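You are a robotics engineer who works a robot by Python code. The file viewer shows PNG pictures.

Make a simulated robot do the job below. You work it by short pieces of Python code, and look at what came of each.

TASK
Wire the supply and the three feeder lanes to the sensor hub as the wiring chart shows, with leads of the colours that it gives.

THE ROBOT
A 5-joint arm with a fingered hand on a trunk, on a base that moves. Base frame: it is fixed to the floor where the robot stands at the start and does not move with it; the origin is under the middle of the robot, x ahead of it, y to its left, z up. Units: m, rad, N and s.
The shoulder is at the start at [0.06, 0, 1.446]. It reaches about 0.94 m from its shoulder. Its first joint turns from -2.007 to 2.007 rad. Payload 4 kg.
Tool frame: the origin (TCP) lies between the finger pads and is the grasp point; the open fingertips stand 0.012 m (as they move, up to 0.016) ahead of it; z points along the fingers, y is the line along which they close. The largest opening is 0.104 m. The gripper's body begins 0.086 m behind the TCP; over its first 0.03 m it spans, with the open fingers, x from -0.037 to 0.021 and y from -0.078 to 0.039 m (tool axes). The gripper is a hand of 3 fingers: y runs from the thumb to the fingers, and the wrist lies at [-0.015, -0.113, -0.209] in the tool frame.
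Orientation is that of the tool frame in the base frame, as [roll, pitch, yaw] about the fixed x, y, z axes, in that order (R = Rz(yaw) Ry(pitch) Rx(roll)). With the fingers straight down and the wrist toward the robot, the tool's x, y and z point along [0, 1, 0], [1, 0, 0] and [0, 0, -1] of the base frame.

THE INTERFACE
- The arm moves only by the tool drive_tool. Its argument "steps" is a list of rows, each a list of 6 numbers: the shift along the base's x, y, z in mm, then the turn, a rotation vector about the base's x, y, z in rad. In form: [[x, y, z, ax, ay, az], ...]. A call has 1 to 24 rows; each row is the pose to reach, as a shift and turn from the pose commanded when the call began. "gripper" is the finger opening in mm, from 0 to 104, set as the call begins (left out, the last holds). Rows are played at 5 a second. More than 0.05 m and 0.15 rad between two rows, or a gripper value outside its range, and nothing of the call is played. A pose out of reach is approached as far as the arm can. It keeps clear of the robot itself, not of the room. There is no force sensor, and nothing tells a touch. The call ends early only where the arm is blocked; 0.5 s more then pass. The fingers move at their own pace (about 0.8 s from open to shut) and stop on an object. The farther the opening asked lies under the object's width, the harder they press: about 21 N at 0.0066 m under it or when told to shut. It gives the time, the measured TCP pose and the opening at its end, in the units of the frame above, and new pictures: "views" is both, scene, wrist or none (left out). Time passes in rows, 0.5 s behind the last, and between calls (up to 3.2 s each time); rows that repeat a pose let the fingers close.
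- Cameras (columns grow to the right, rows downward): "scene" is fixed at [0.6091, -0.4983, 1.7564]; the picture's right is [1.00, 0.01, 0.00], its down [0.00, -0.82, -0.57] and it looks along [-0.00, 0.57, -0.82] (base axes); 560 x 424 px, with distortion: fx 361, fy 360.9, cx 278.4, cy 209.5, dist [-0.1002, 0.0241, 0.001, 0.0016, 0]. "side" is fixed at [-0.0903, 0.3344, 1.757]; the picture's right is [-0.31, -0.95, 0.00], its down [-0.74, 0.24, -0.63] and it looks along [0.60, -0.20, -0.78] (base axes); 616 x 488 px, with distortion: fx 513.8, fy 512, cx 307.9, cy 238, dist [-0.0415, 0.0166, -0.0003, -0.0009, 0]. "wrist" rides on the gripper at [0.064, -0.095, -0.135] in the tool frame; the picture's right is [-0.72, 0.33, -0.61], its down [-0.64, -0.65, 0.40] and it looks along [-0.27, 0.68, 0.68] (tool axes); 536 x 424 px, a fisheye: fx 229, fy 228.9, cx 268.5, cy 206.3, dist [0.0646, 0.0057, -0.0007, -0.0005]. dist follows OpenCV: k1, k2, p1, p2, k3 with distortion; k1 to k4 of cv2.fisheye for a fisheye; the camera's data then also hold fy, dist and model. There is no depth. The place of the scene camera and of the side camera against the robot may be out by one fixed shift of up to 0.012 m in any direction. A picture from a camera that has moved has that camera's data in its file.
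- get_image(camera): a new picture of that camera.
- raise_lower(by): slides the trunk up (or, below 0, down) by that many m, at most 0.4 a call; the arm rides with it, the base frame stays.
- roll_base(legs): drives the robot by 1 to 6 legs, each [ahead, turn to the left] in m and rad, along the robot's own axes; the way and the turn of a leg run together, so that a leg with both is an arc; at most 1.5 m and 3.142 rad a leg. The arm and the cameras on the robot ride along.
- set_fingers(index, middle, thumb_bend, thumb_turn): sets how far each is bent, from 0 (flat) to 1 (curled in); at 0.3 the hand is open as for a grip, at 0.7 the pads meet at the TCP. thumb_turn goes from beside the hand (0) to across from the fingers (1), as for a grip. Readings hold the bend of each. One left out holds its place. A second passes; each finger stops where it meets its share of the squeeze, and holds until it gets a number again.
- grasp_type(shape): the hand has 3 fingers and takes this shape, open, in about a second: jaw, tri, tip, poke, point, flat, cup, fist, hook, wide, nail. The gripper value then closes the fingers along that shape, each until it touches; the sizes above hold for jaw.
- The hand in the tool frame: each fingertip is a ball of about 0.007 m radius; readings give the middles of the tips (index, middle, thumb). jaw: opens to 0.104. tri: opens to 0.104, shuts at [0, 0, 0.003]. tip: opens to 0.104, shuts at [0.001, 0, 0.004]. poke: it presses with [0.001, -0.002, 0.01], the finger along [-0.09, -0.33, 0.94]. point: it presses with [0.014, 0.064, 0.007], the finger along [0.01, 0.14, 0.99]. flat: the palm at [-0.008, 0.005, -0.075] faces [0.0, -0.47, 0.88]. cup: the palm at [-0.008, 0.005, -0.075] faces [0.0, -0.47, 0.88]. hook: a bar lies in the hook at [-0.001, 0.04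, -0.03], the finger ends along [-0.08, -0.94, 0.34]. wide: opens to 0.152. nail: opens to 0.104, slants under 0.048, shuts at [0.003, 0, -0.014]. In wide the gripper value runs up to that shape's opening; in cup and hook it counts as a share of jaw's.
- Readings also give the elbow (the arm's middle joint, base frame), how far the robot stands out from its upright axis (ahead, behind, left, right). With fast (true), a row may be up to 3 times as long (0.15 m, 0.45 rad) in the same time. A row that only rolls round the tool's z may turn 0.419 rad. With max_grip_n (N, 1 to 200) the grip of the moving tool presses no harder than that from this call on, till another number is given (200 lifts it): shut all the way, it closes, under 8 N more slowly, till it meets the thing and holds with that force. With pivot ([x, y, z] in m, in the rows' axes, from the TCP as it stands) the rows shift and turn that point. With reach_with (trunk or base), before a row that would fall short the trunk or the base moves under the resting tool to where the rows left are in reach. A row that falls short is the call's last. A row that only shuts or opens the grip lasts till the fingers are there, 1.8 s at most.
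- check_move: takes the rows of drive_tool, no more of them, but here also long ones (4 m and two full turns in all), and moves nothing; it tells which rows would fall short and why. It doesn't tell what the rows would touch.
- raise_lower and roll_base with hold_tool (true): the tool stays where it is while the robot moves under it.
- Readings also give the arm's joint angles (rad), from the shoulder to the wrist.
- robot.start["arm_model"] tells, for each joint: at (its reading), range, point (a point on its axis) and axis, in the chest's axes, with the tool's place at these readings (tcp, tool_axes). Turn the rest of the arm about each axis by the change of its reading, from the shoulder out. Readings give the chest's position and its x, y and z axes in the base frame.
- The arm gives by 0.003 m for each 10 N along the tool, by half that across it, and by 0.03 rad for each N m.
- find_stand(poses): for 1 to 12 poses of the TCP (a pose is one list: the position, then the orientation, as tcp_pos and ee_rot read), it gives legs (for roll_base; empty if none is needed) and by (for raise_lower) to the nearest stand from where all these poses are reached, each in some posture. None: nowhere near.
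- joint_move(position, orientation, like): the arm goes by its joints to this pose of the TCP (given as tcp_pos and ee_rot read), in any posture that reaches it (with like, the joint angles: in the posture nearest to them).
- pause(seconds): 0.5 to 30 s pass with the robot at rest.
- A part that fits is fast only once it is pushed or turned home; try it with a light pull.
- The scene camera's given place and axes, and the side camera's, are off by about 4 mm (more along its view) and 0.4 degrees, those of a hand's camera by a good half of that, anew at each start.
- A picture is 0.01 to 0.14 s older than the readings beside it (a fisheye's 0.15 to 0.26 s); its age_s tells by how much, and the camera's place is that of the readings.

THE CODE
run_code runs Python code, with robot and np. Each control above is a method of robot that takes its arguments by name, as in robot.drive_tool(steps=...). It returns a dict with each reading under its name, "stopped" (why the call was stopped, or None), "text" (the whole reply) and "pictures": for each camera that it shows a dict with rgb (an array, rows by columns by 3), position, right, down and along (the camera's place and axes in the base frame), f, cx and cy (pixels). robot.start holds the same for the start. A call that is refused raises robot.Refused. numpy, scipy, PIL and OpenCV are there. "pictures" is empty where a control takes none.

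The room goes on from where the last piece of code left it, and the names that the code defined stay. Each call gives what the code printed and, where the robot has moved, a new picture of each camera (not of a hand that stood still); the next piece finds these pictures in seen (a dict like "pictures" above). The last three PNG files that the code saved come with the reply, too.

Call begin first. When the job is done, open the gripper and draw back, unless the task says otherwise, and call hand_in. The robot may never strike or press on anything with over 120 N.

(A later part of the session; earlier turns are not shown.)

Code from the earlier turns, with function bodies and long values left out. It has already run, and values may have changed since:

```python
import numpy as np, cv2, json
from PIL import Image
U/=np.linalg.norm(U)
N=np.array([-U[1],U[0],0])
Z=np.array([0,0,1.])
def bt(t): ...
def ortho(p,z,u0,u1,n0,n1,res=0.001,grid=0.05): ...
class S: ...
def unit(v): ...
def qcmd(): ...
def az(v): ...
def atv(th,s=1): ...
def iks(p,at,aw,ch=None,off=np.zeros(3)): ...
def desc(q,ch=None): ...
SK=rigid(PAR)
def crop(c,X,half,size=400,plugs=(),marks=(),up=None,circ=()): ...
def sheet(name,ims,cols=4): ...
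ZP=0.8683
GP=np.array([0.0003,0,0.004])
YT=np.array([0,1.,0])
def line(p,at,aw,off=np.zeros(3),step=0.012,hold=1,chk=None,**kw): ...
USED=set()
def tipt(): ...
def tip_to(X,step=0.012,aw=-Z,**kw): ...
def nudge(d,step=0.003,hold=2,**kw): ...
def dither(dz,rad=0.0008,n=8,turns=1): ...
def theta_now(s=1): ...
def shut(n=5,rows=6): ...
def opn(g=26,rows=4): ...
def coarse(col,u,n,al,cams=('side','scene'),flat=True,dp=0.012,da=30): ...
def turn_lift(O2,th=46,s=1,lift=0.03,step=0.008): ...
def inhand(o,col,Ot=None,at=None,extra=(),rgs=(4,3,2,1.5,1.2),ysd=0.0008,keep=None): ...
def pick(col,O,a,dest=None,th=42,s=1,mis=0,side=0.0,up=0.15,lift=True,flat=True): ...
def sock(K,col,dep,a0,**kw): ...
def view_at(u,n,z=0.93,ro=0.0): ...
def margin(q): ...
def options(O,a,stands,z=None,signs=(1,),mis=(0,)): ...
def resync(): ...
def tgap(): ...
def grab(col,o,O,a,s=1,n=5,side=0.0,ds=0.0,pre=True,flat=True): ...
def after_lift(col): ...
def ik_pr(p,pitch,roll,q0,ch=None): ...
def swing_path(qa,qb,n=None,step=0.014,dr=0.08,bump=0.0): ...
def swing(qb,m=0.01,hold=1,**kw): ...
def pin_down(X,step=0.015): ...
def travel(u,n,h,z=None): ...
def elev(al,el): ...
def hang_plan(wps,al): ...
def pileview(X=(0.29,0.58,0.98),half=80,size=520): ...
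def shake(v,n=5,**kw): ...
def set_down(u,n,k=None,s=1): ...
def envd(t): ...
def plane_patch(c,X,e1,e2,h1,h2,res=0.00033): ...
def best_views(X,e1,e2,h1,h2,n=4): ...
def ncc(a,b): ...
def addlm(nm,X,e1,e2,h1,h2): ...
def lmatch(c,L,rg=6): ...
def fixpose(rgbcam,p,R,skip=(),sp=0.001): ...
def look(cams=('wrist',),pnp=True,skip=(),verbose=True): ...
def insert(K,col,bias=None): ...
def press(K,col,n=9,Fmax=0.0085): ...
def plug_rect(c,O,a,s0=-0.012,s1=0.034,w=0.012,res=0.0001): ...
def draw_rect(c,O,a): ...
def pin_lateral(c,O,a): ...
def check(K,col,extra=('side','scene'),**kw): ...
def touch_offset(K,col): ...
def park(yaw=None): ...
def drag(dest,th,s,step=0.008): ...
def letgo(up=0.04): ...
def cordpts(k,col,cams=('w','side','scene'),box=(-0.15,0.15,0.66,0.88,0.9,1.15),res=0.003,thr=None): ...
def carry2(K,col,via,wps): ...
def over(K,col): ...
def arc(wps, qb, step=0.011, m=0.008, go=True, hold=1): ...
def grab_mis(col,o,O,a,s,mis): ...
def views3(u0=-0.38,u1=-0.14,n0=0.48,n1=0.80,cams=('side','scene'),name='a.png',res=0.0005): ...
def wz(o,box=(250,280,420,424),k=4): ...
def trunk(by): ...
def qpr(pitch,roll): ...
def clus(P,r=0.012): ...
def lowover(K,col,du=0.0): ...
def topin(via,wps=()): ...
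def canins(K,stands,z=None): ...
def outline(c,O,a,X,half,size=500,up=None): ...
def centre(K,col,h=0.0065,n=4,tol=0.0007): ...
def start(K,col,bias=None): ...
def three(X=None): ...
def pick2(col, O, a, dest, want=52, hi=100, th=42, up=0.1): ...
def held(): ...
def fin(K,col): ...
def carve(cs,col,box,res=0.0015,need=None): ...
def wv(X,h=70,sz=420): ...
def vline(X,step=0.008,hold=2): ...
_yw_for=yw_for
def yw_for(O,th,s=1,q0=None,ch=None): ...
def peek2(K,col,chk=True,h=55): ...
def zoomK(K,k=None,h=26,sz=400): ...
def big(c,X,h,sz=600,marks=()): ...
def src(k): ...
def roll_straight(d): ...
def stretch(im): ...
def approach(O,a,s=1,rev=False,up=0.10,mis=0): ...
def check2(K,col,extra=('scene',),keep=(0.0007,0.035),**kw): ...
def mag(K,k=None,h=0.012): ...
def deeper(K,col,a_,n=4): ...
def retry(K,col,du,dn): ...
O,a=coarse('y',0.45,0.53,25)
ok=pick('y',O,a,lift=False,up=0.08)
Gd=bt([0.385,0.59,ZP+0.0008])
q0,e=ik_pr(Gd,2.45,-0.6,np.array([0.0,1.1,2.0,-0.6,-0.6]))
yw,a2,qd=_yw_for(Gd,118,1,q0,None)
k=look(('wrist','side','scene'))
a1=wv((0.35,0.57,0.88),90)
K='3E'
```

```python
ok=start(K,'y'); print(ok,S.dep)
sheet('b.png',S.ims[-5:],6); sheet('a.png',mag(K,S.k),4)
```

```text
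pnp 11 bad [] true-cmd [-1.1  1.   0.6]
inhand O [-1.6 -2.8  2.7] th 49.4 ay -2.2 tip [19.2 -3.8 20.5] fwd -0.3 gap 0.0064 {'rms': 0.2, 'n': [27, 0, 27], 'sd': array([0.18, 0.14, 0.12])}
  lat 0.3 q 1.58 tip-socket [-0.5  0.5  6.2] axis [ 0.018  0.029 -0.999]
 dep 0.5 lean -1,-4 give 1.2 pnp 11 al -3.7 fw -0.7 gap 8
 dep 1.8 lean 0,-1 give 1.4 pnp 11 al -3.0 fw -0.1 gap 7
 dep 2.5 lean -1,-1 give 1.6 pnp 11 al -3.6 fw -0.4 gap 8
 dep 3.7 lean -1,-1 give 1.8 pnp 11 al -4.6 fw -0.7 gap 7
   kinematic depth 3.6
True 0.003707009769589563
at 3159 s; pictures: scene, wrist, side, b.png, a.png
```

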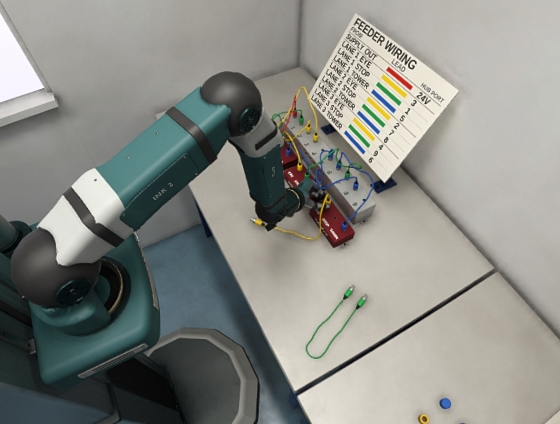

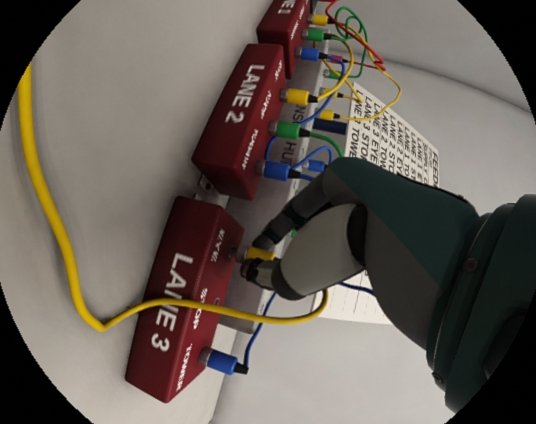

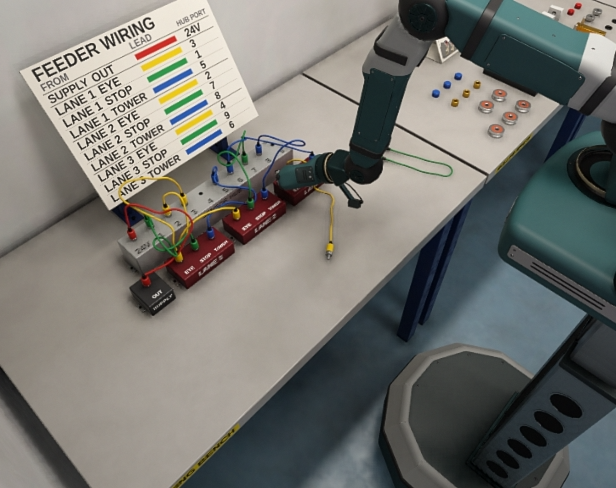

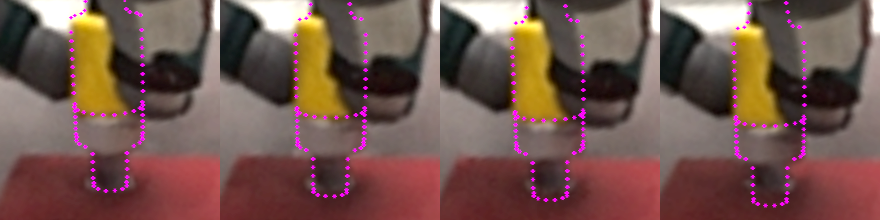

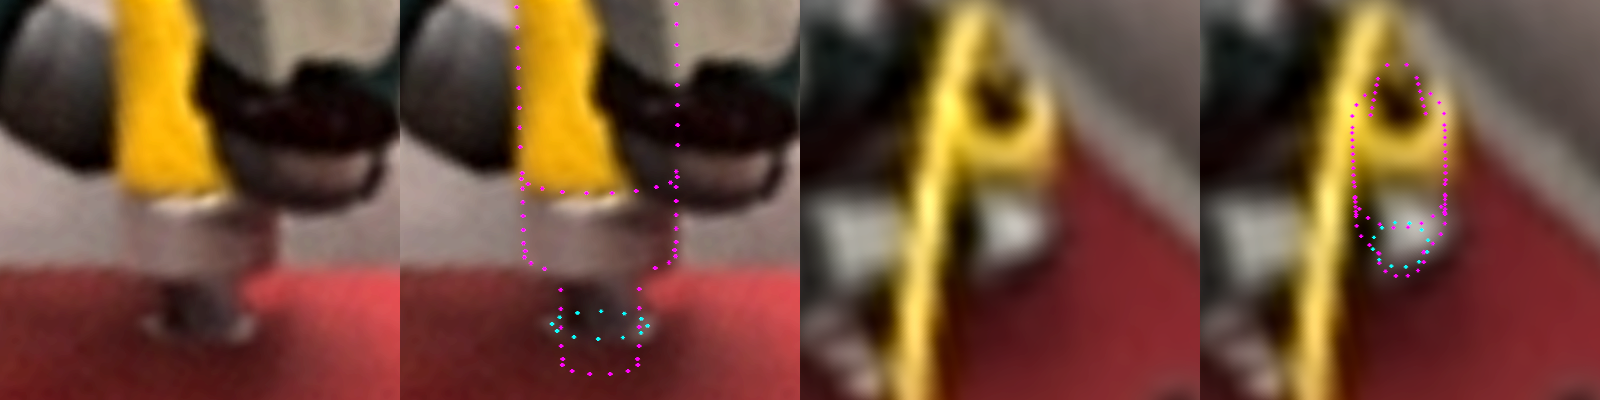

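```python
S.loaded=True; dither(0.0012,0.0005); a_,al,fw=sock(K,'y',S.dep+0.0005,S.plug[1]); S.loaded=False
ok=fin(K,'y'); sheet('a.png',three((0.25,0.69,0.96)),3)
```

```text
dep 3.7 lean -1,0 give 2.7 pnp 11 al -4.9 fw -1.2 gap 7
 dep 4.8 lean -1,2 give 0.6 pnp 12 al 19.3 fw -0.1 gap 28
 dep 3.8 lean 0,-1 give 0.5 pnp 10 al 1.2 fw -0.9 gap 28
shut gap 0.0059
 dep 4.1 lean -0,0 give 0.9 pnp 10 al 1.8 fw -0.2 gap 6
 dep 3.9 lean -0,-0 give 2.3 pnp 10 al 0.3 fw -1.1 gap 6
 dep 4.5 lean -1,2 give 3.5 pnp 11 al 0.3 fw -1.2 gap 6
 dep 5.0 lean -1,1 give 4.9 pnp 10 al 0.6 fw -0.3 gap 6
 dep 5.7 lean -1,2 give 5.7 pnp 11 al 0.0 fw -0.4 gap 6
 dep 10.0 lean -1,1 give 4.0 pnp 10 al 0.6 fw 0.0 gap 6
 dep 10.0 lean -1,2 give 5.8 pnp 11 al 0.4 fw 0.2 gap 6
 dep 10.2 lean -0,-1 give 0.2 pnp 13 al 24.8 fw -1.7 gap 26
SEATED 3E
at 3192 s; pictures: scene, wrist, side, b.png, a.png
```

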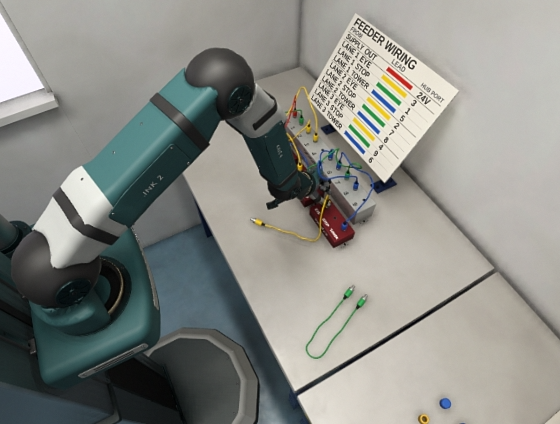

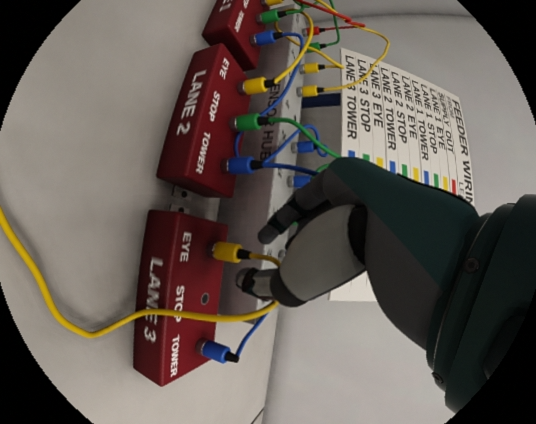

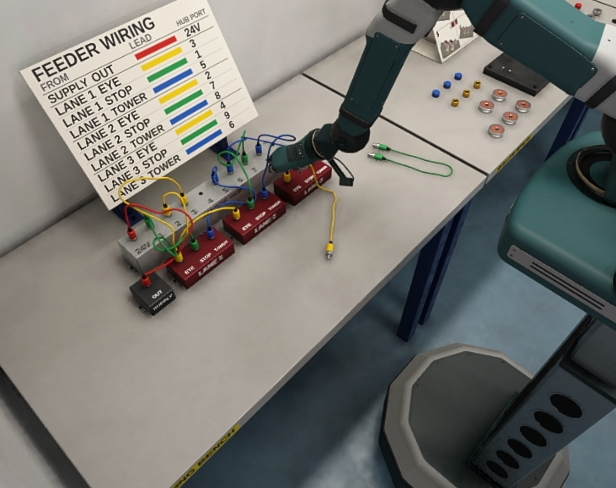

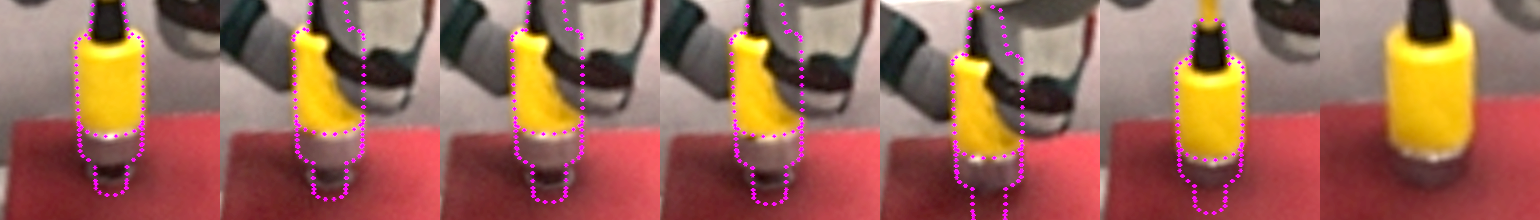

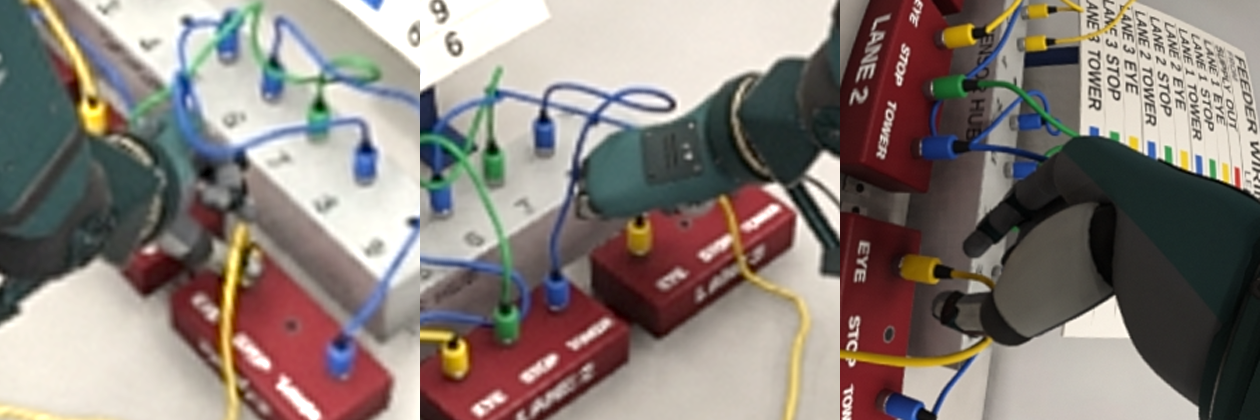

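```python
USED.add('3E'); nudge(Z*0.002-unit(S.Rc[:,2]*[1,1,0])*0.012-N*0.015,step=0.007,hold=0); nudge(-N*0.04-U*0.008,step=0.008,hold=1)
a1=three((0.25,0.68,0.96)); nudge(-N*0.05-U*0.02+Z*0.02,step=0.01,hold=1); S.K=None; sheet('a.png',a1+three((0.25,0.66,0.96)),3)
```

```text
at 3198 s; pictures: scene, wrist, side, a.png
```

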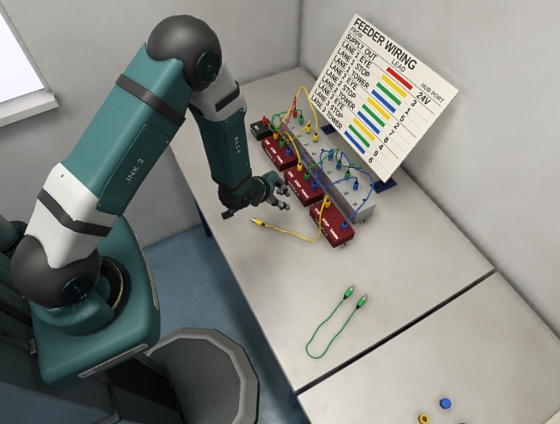

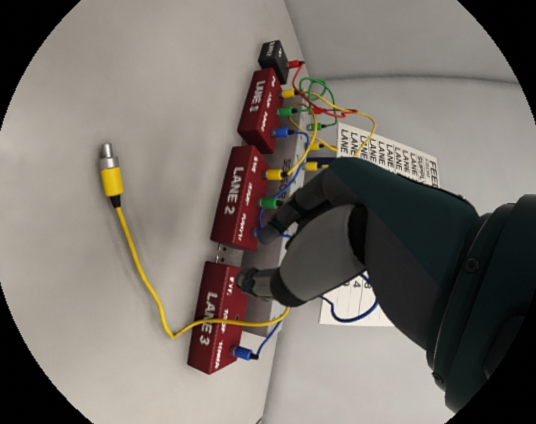

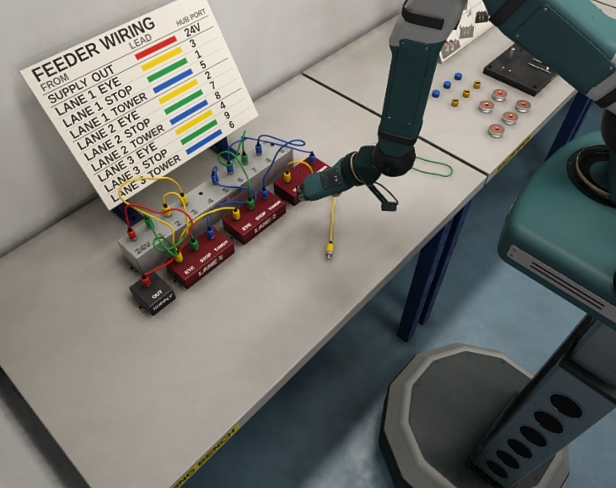

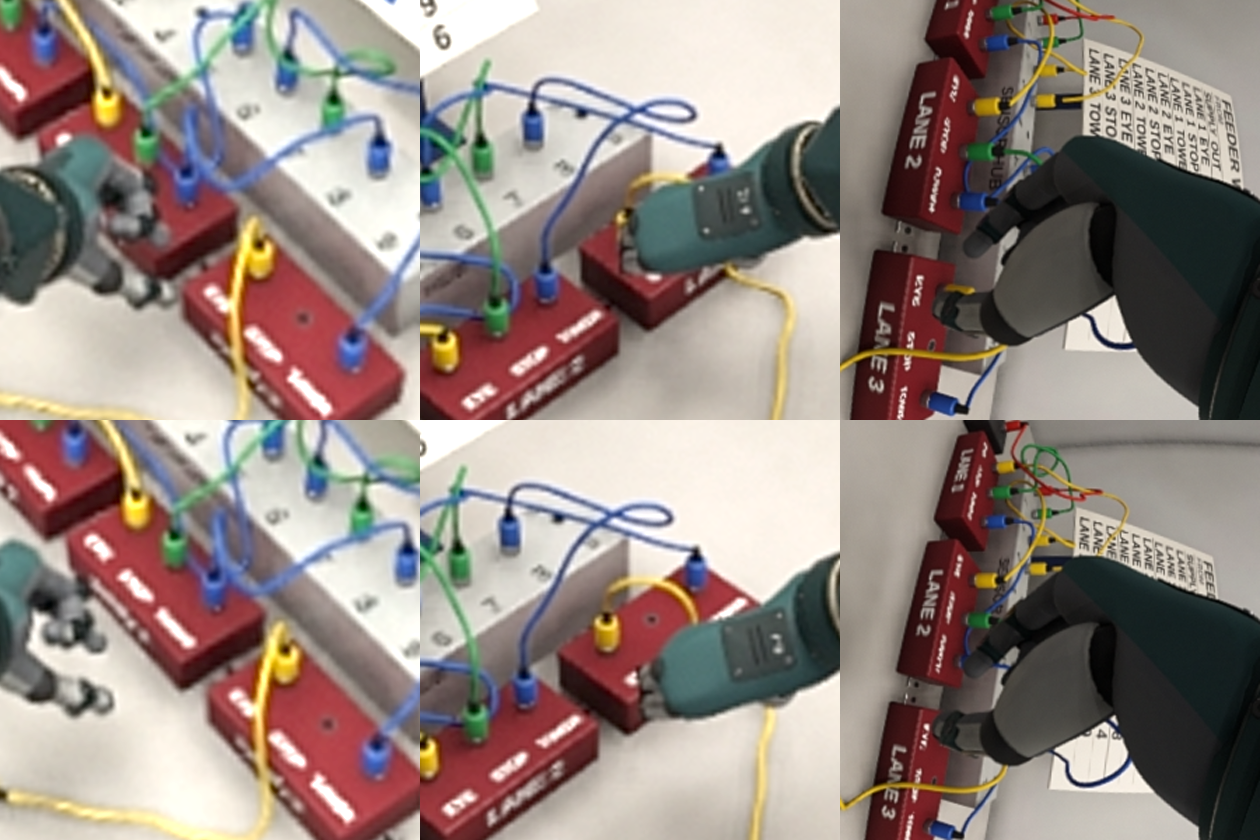

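```python
k=look(('wrist','side','scene'),verbose=False); S.w=k['w'];S.side=k['side'];S.scene=k['scene']
Image.fromarray(np.hstack([ortho(k[c],ZP,0.12,0.34,0.44,0.62,0.0005) for c in ('w','side')])).save('b.png')
O,a=coarse('y',0.2,0.503,225,cams=('side','scene','w'),dp=0.02)
```

```text
coarse [0.2053 0.5114 0.8683] az 214 a_z 0.01 score 22.3 {'rms': 0.32, 'n': [75, 71, 69], 'sd': array([0.09, 0.1 , 0.18])}
at 3198 s; pictures: scene, wrist, side, b.png
```

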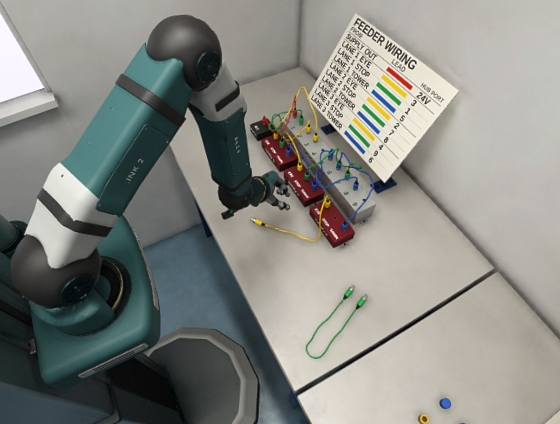

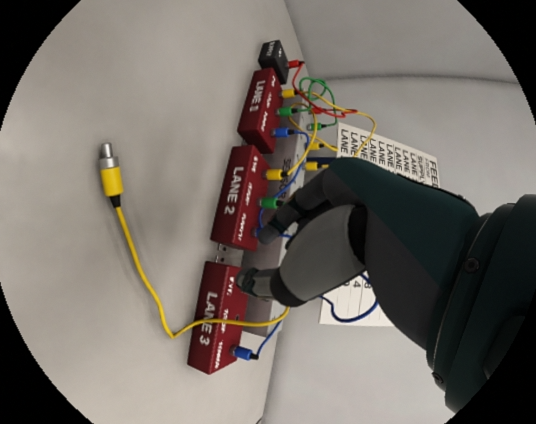

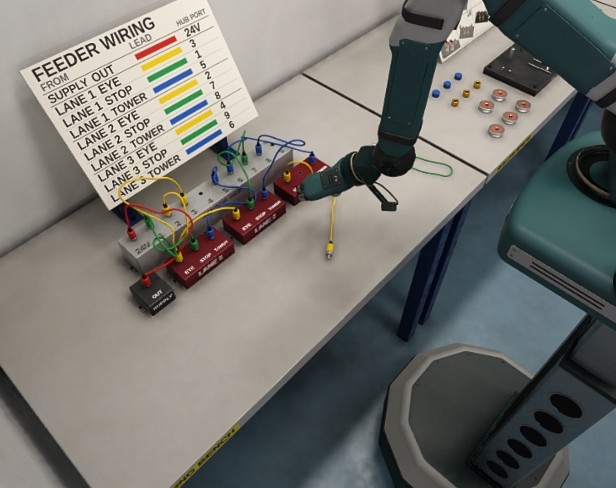

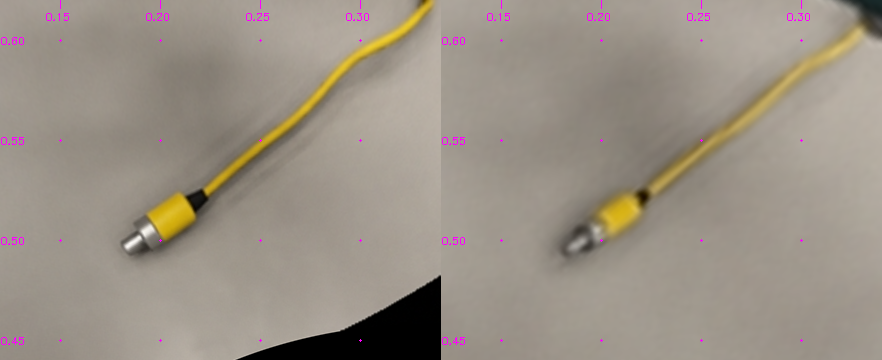

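```python
ok=pick('y',O,a,(0.18,0.55),th=42,up=0.07); print(ok,tgap())
K='4'; S.K=K
topin((0.14,0.61,0.975),[(0.105,0.655,0.985)])
k=look(('wrist','side','scene')); inhand(k,'y',extra=('side','scene'),keep=(0.002,0.08),rgs=(4,3,2,1.5)); 
X=S.plug[0]; sheet('b.png',[stretch(crop(k[c],X,h,380,P,up=Z)) for P in ([],[S.plug]) for c,h in (('w',34),('scene',16),('side',22))],3)
```

```text
sol 96 q=[-0.45  1.09  2.13 -0.74 -0.18] psi=116 zaz=34 yaz=124 clr=(0.0192, 'table', 2)
pnp 4 bad [] true-cmd [-0.2  0.2  1. ]
plug [0.2061 0.511  0.8683] az 214.1 a_z 0.000 score 10.9 {'rms': 0.26, 'n': [73], 'sd': array([0.11, 0.08, 0.1 ])}
plug [0.2058 0.5113 0.8683] az 213.5 a_z 0.001 score 7.9 {'rms': 0.26, 'n': [45], 'sd': array([0.15, 0.11, 0.1 ])}
   off along -0.1 side -0.3 yaw -1
shut gap 0.0035
lifted gap 0.0027 theta 42
pnp 15 bad ['t8'] true-cmd [-1.1  1.8  0.3]
inhand O [-0.2 -0.9  3. ] th 47.9 ay -3.6 tip [20.1 -2.6 21.3] fwd -0.3 gap 0.0027 {'rms': 0.34, 'n': [49, 56, 44], 'sd': array([0.21, 0.2 , 0.31])}
True 0.006199999999999999
q=[-0.54  0.91  2.12 -0.94 -1.02] psi=121 zaz=77 yaz=164 clr=(0.119, 'plugs', 2)
pnp 14 bad ['t8'] true-cmd [-1.5  1.6  1.1]
inhand O [ 0.2 -1.1  3.1] th 54.8 ay -1.4 tip [22.6 -1.8 18.9] fwd -0.4 gap 0.0028 {'rms': 0.29, 'n': [49, 0, 33], 'sd': array([0.26, 0.29, 0.16])}
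at 3227 s; pictures: scene, wrist, side, a.png, b.png
```

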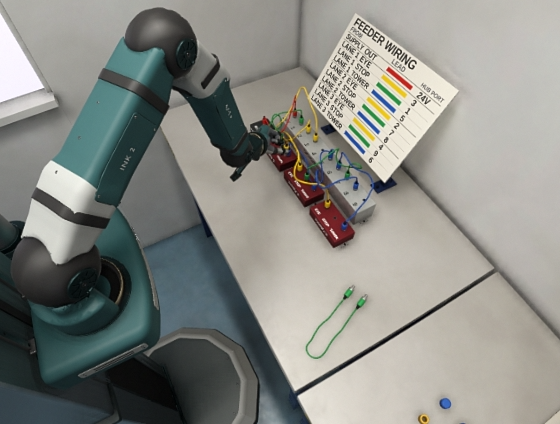

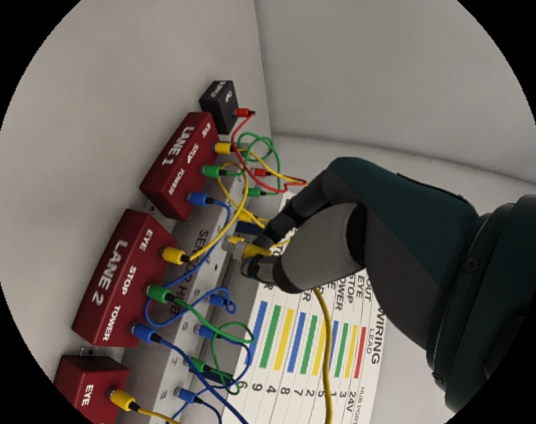

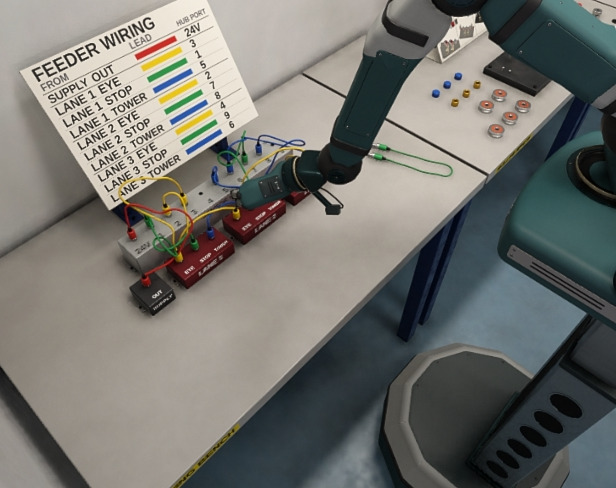

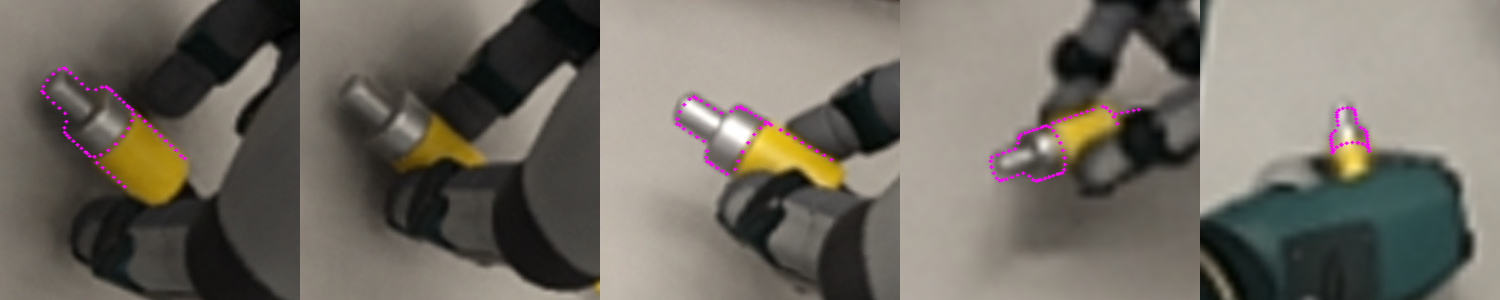

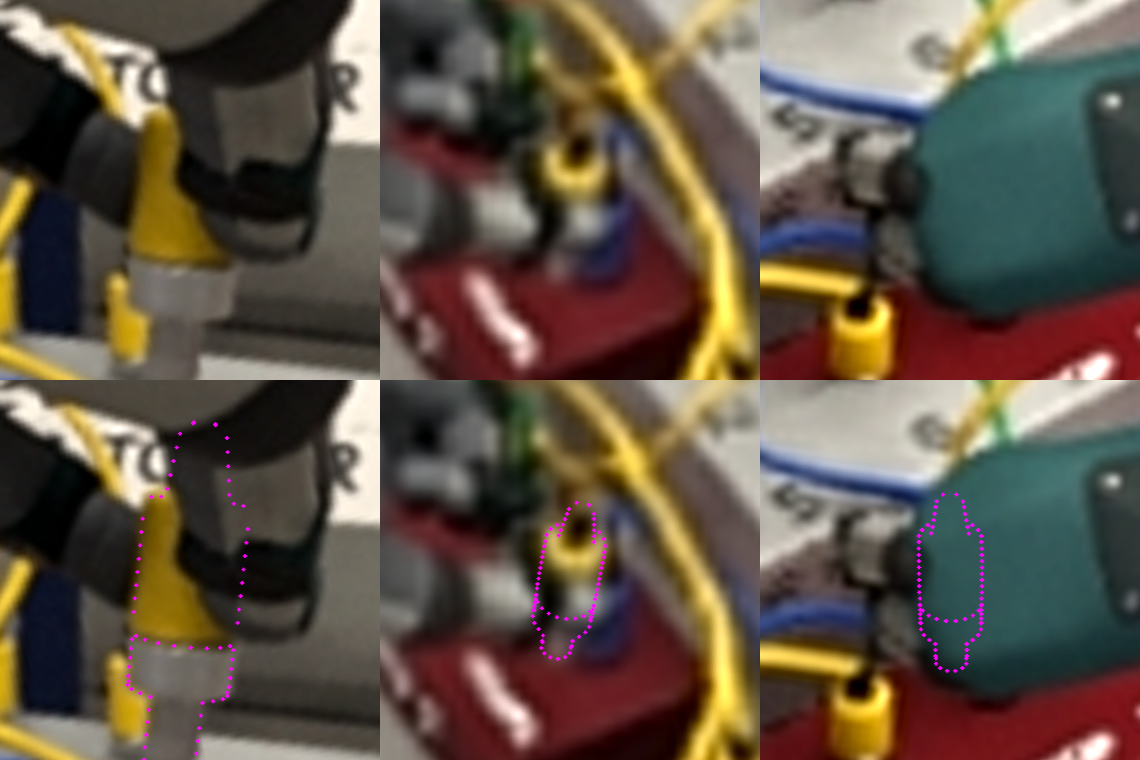

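```python
for q in iks(SK[K]-Z*0.004,S.at,-Z,None,tipt()):
    if q[3]<0.5: print(desc(q))
for w in [(0.10,0.72,0.98),(0.096,0.765,0.965)]: tip_to(bt(w),0.008,hold=0,chk=0.01); held()
a1=three((0.10,0.75,0.99)); over(K,'y'); sheet('b.png',a1+three((0.10,0.76,0.98)),3); sheet('c.png',mag(K,S.k),4)
```

```text
q=[-0.47  1.31  1.3  -0.58 -1.15] psi=117 zaz=75 yaz=164 clr=(-0.0018, 'plugs', 2)
pnp 8 bad [] true-cmd [-1.6  2.2  1.1]
inhand O [-0.  -1.1  3. ] th 53.0 ay -0.1 tip [21.9 -1.2 19.5] fwd -0.3 gap 0.0028 {'rms': 0.18, 'n': [31, 0, 29], 'sd': array([0.26, 0.27, 0.14])}
  lat 0.3 q 1.69 tip-socket [-1.6 -2.7 31.4] axis [-0.004  0.035 -0.999]
pnp 4 bad [] true-cmd [-0.7  1.3  0.9]
inhand O [ 0.2 -1.1  2.7] th 52.5 ay -0.2 tip [21.9 -1.1 19.4] fwd 0.2 gap 0.0028 {'rms': 0.21, 'n': [35, 0, 30], 'sd': array([0.21, 0.21, 0.13])}
  lat 0.1 q 1.68 tip-socket [ 0.6 -1.1  6.3] axis [-0.001  0.006 -1.   ]
at 3236 s; pictures: scene, wrist, side, a.png, b.png, c.png
```

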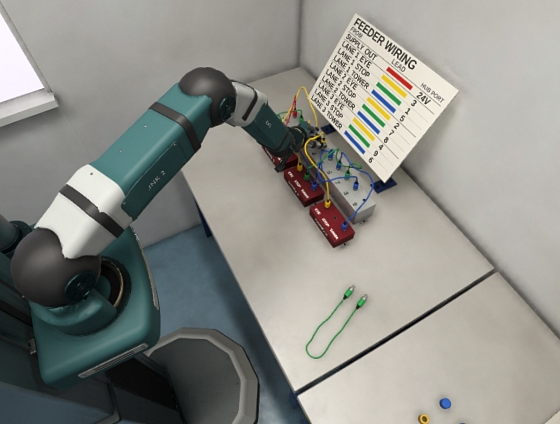

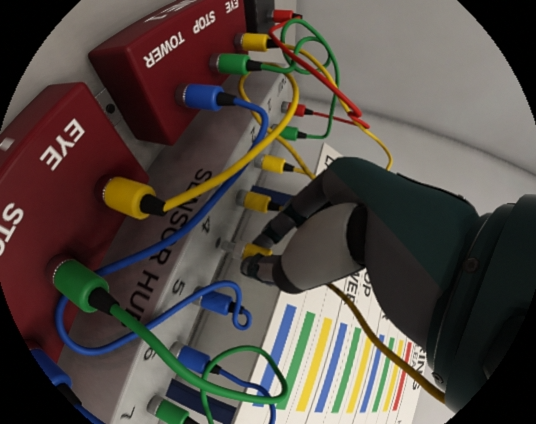

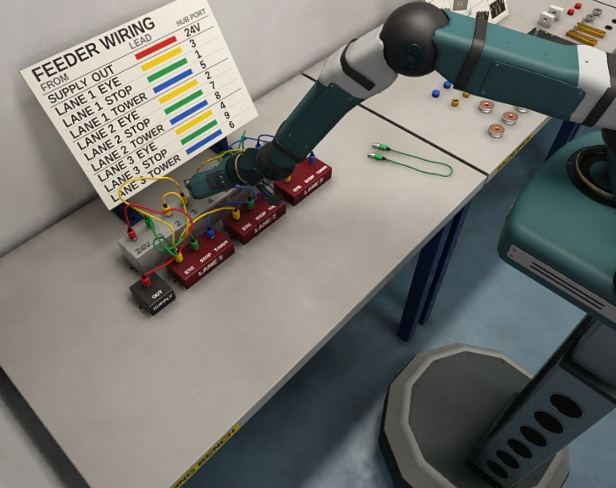

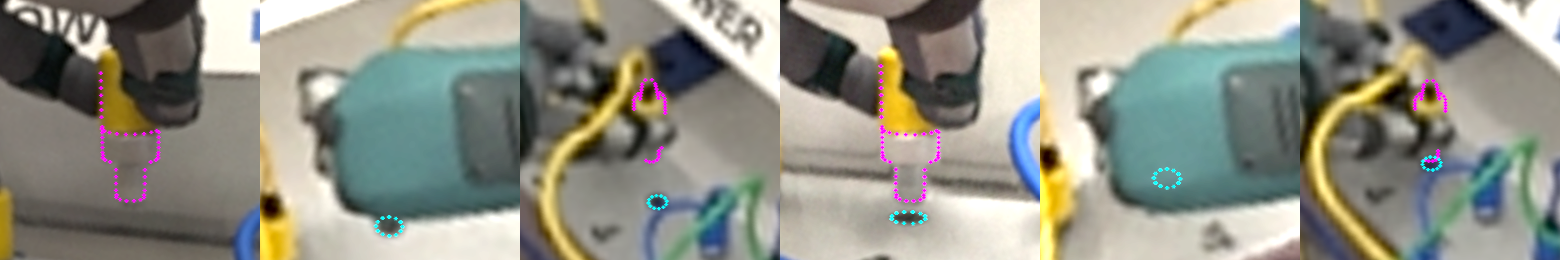

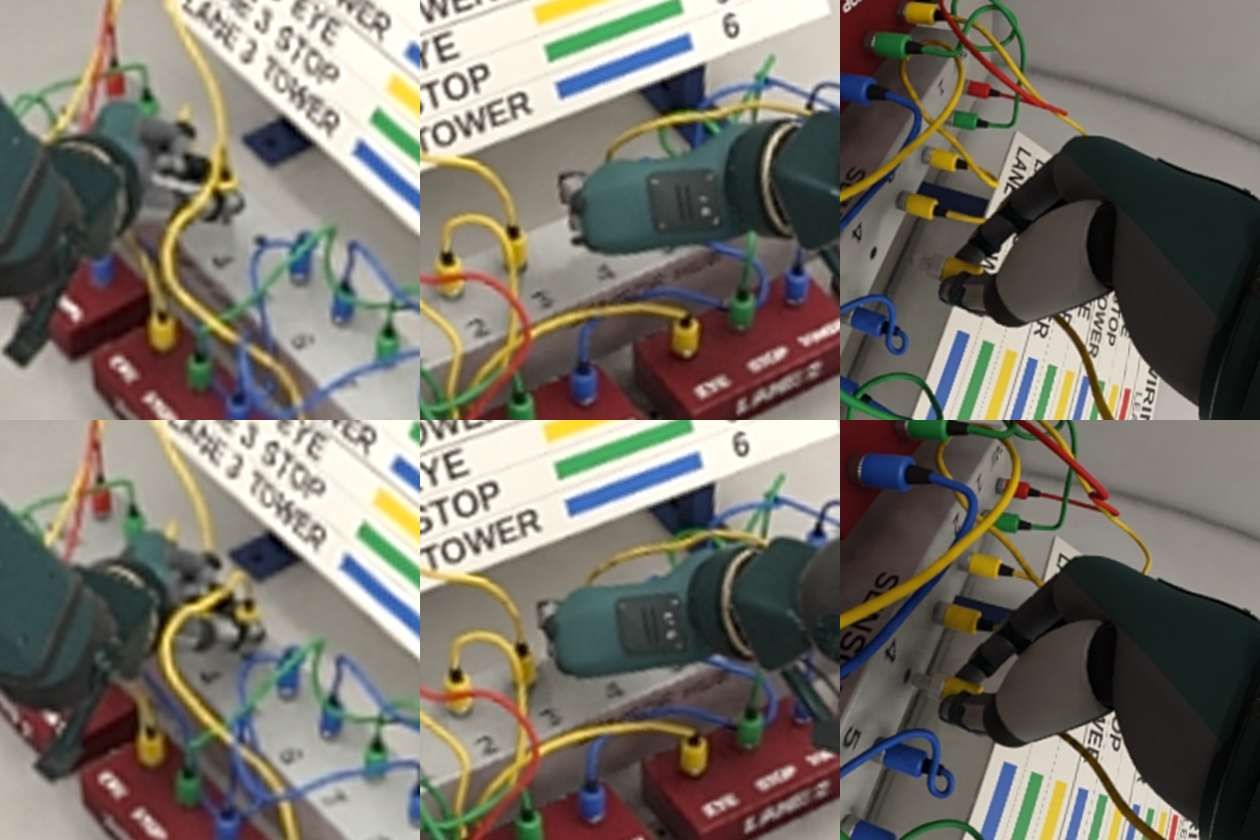

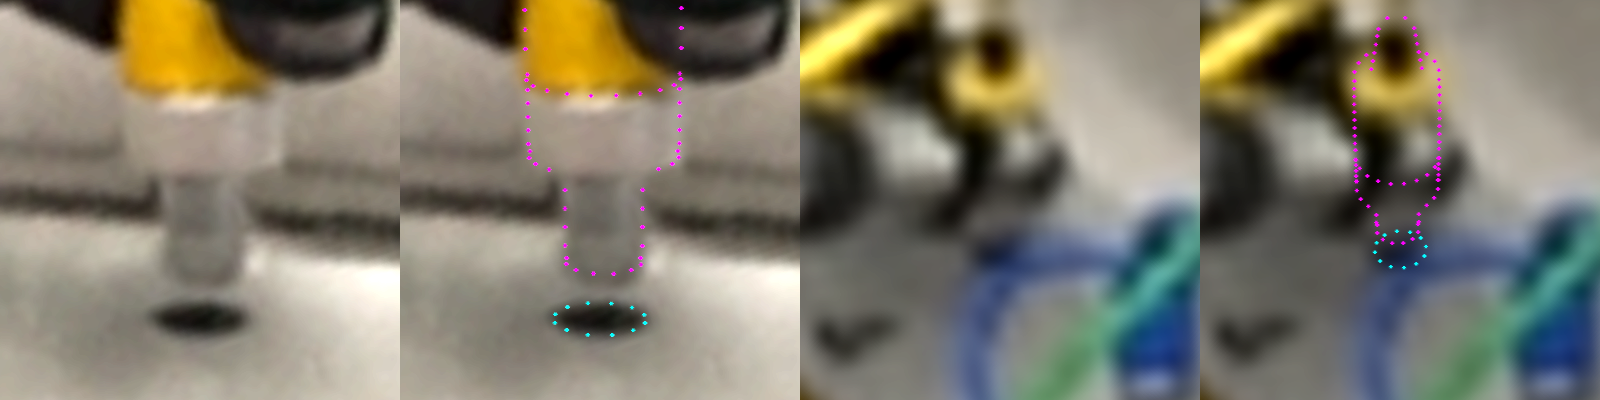

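```python
nudge(-U*0.0009+N*0.0021-Z*0.003,hold=3); k=check2(K,'y'); sheet('a.png',mag(K,k,0.011),4)
```

```text
pnp 5 bad [] true-cmd [-1.   1.   0.8]
inhand O [ 0.3 -1.2  2.5] th 52.5 ay -0.7 tip [22.1 -1.6 19.2] fwd -0.0 gap 0.0028 {'rms': 0.21, 'n': [37, 32], 'sd': array([0.21, 0.21, 0.13])}
  tip-socket [-0.3  0.3  3.2] axis [ 0.005  0.001 -1.   ]
at 3238 s; pictures: scene, wrist, side, a.png
```

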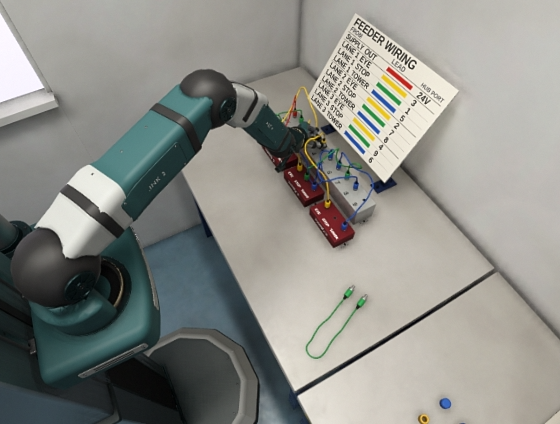

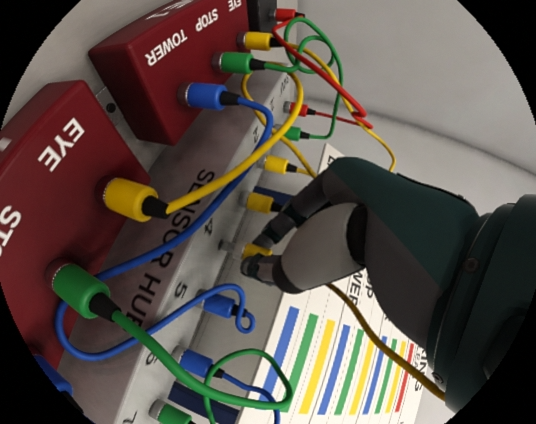

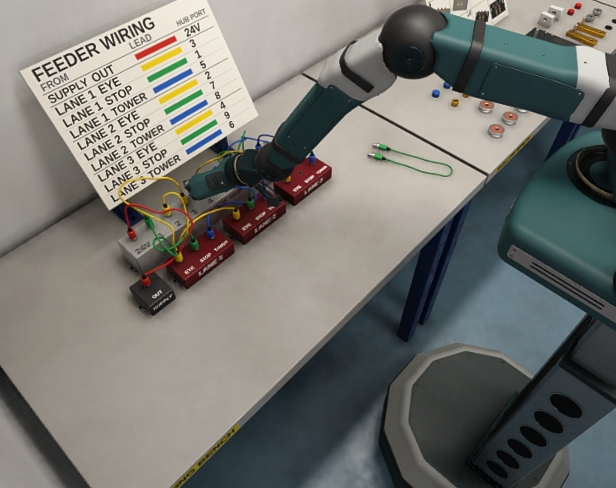

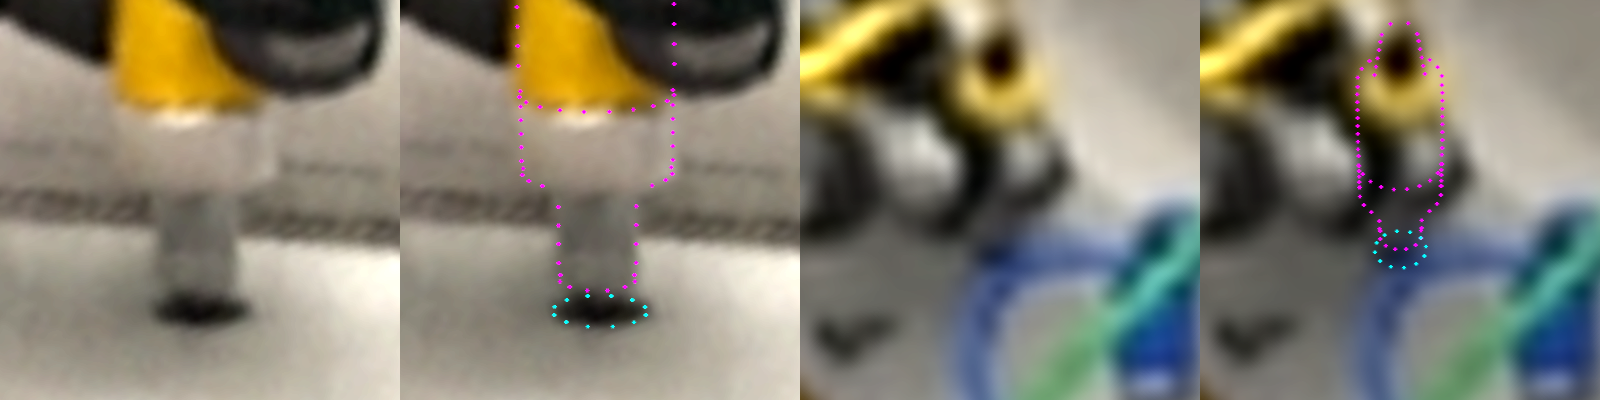

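```python
nudge(U*0.0003+N*0.0002-Z*0.002,hold=1); S.loaded=True; S.e0=S.e.copy()
dither(0.0016,0.0011); dither(0.002,0.0009); S.ims=[]; a_,al,fw=sock(K,'y',0.0015,-Z); sheet('b.png',mag(K,S.k,0.011),4)
if S.dep>0.0004: a_=deeper(K,'y',a_)
```

```text
dep 1.5 lean -2,1 give 0.7 pnp 4 al -1.8 fw -1.3 gap 2
 dep 2.0 lean -1,-0 give 1.7 pnp 4 al -2.4 fw -2.1 gap 4
 dep 2.9 lean -2,3 give 2.4 pnp 4 al -2.2 fw -1.7 gap 4
 dep 3.9 lean 0,-0 give 2.6 pnp 4 al -2.6 fw -2.2 gap 3
at 3252 s; pictures: scene, wrist, side, b.png, a.png
```

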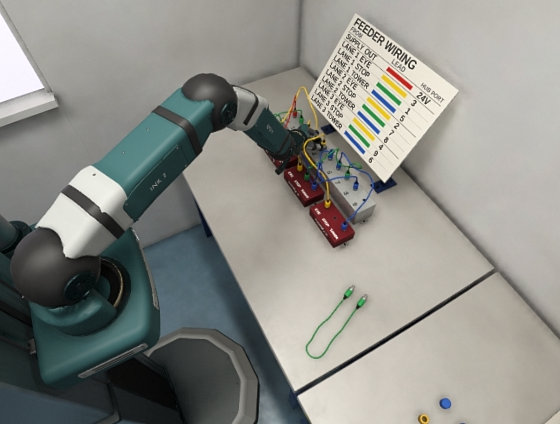

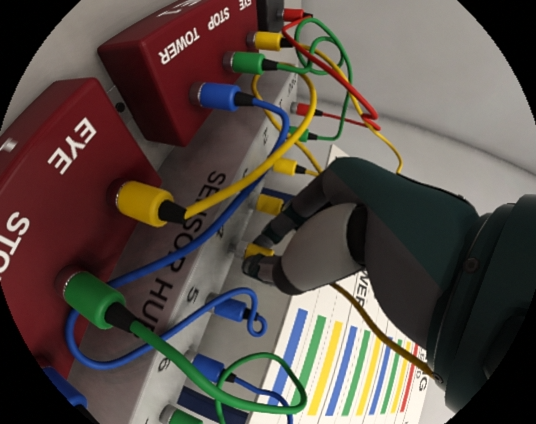

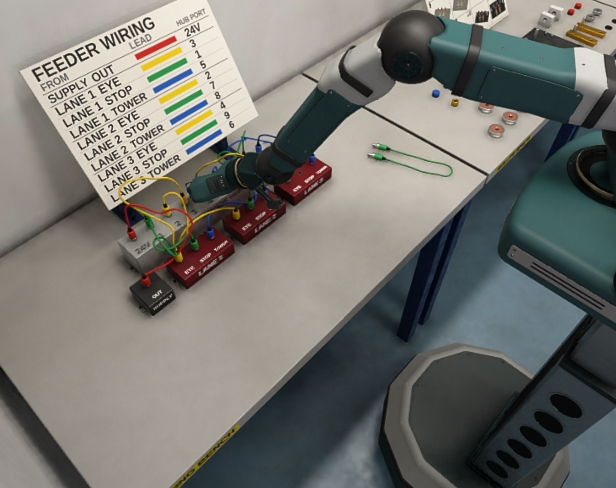

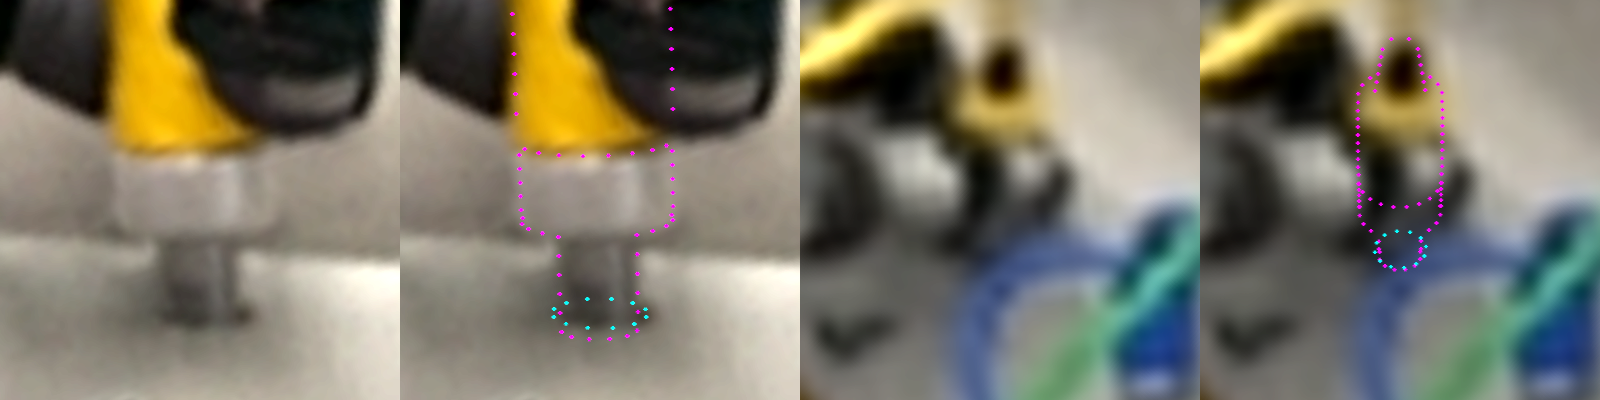

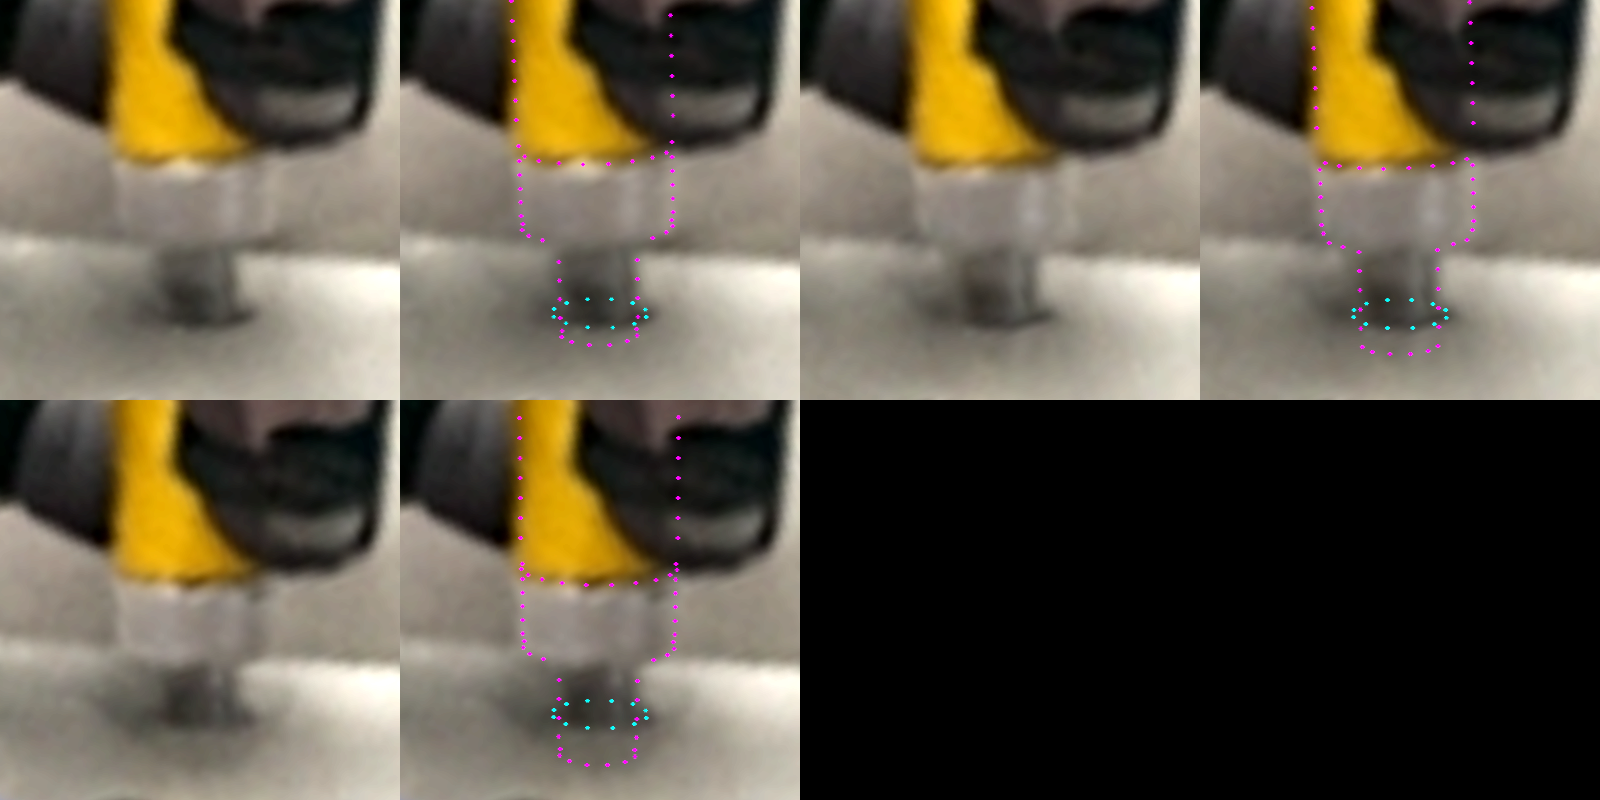

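```python
S.loaded=False; S.ims=[]; nudge(Z*max(0,min(0.004,S.e[2]-0.0012)),hold=0); opn(26); S.e[2]=0
sock(K,'y',S.dep,S.plug[1]); assert S.dep>0.002
ok=fin(K,'y'); sheet('a.png',three((0.10,0.76,0.98)),3)
```

```text
dep 3.4 lean -0,-1 give 0.8 pnp 4 al -2.3 fw -1.2 gap 25
 dep 4.1 lean -1,1 give 0.5 pnp 11 al 19.4 fw -0.4 gap 25
 dep 3.3 lean -0,-2 give 0.5 pnp 9 al 2.1 fw -2.3 gap 25
 dep 3.2 lean -0,-2 give 0.2 pnp 9 al 2.8 fw -1.2 gap 25
shut gap 0.007
 dep 3.3 lean 2,-4 give 0.3 pnp 9 al 2.2 fw -1.2 gap 7
 dep 3.3 lean 2,-2 give 2.0 pnp 9 al 1.8 fw -1.2 gap 7
 dep 3.7 lean 0,-0 give 3.2 pnp 8 al 1.4 fw -1.1 gap 7
 dep 4.5 lean -0,-1 give 4.2 pnp 9 al 1.3 fw -1.0 gap 7
 dep 5.1 lean -1,-1 give 5.2 pnp 7 al 1.0 fw -1.2 gap 7
 dep 5.5 lean 1,-1 give 6.8 pnp 7 al 0.9 fw -1.3 gap 7
 dep 9.4 lean 1,-1 give 5.3 pnp 8 al 0.9 fw -1.2 gap 7
 dep 9.5 lean 1,-0 give 7.0 pnp 8 al 0.4 fw -1.4 gap 7
 dep 9.8 lean -0,1 give 0.4 pnp 11 al 24.4 fw -0.7 gap 27
SEATED 4
at 3290 s; pictures: scene, wrist, side, b.png, a.png
```

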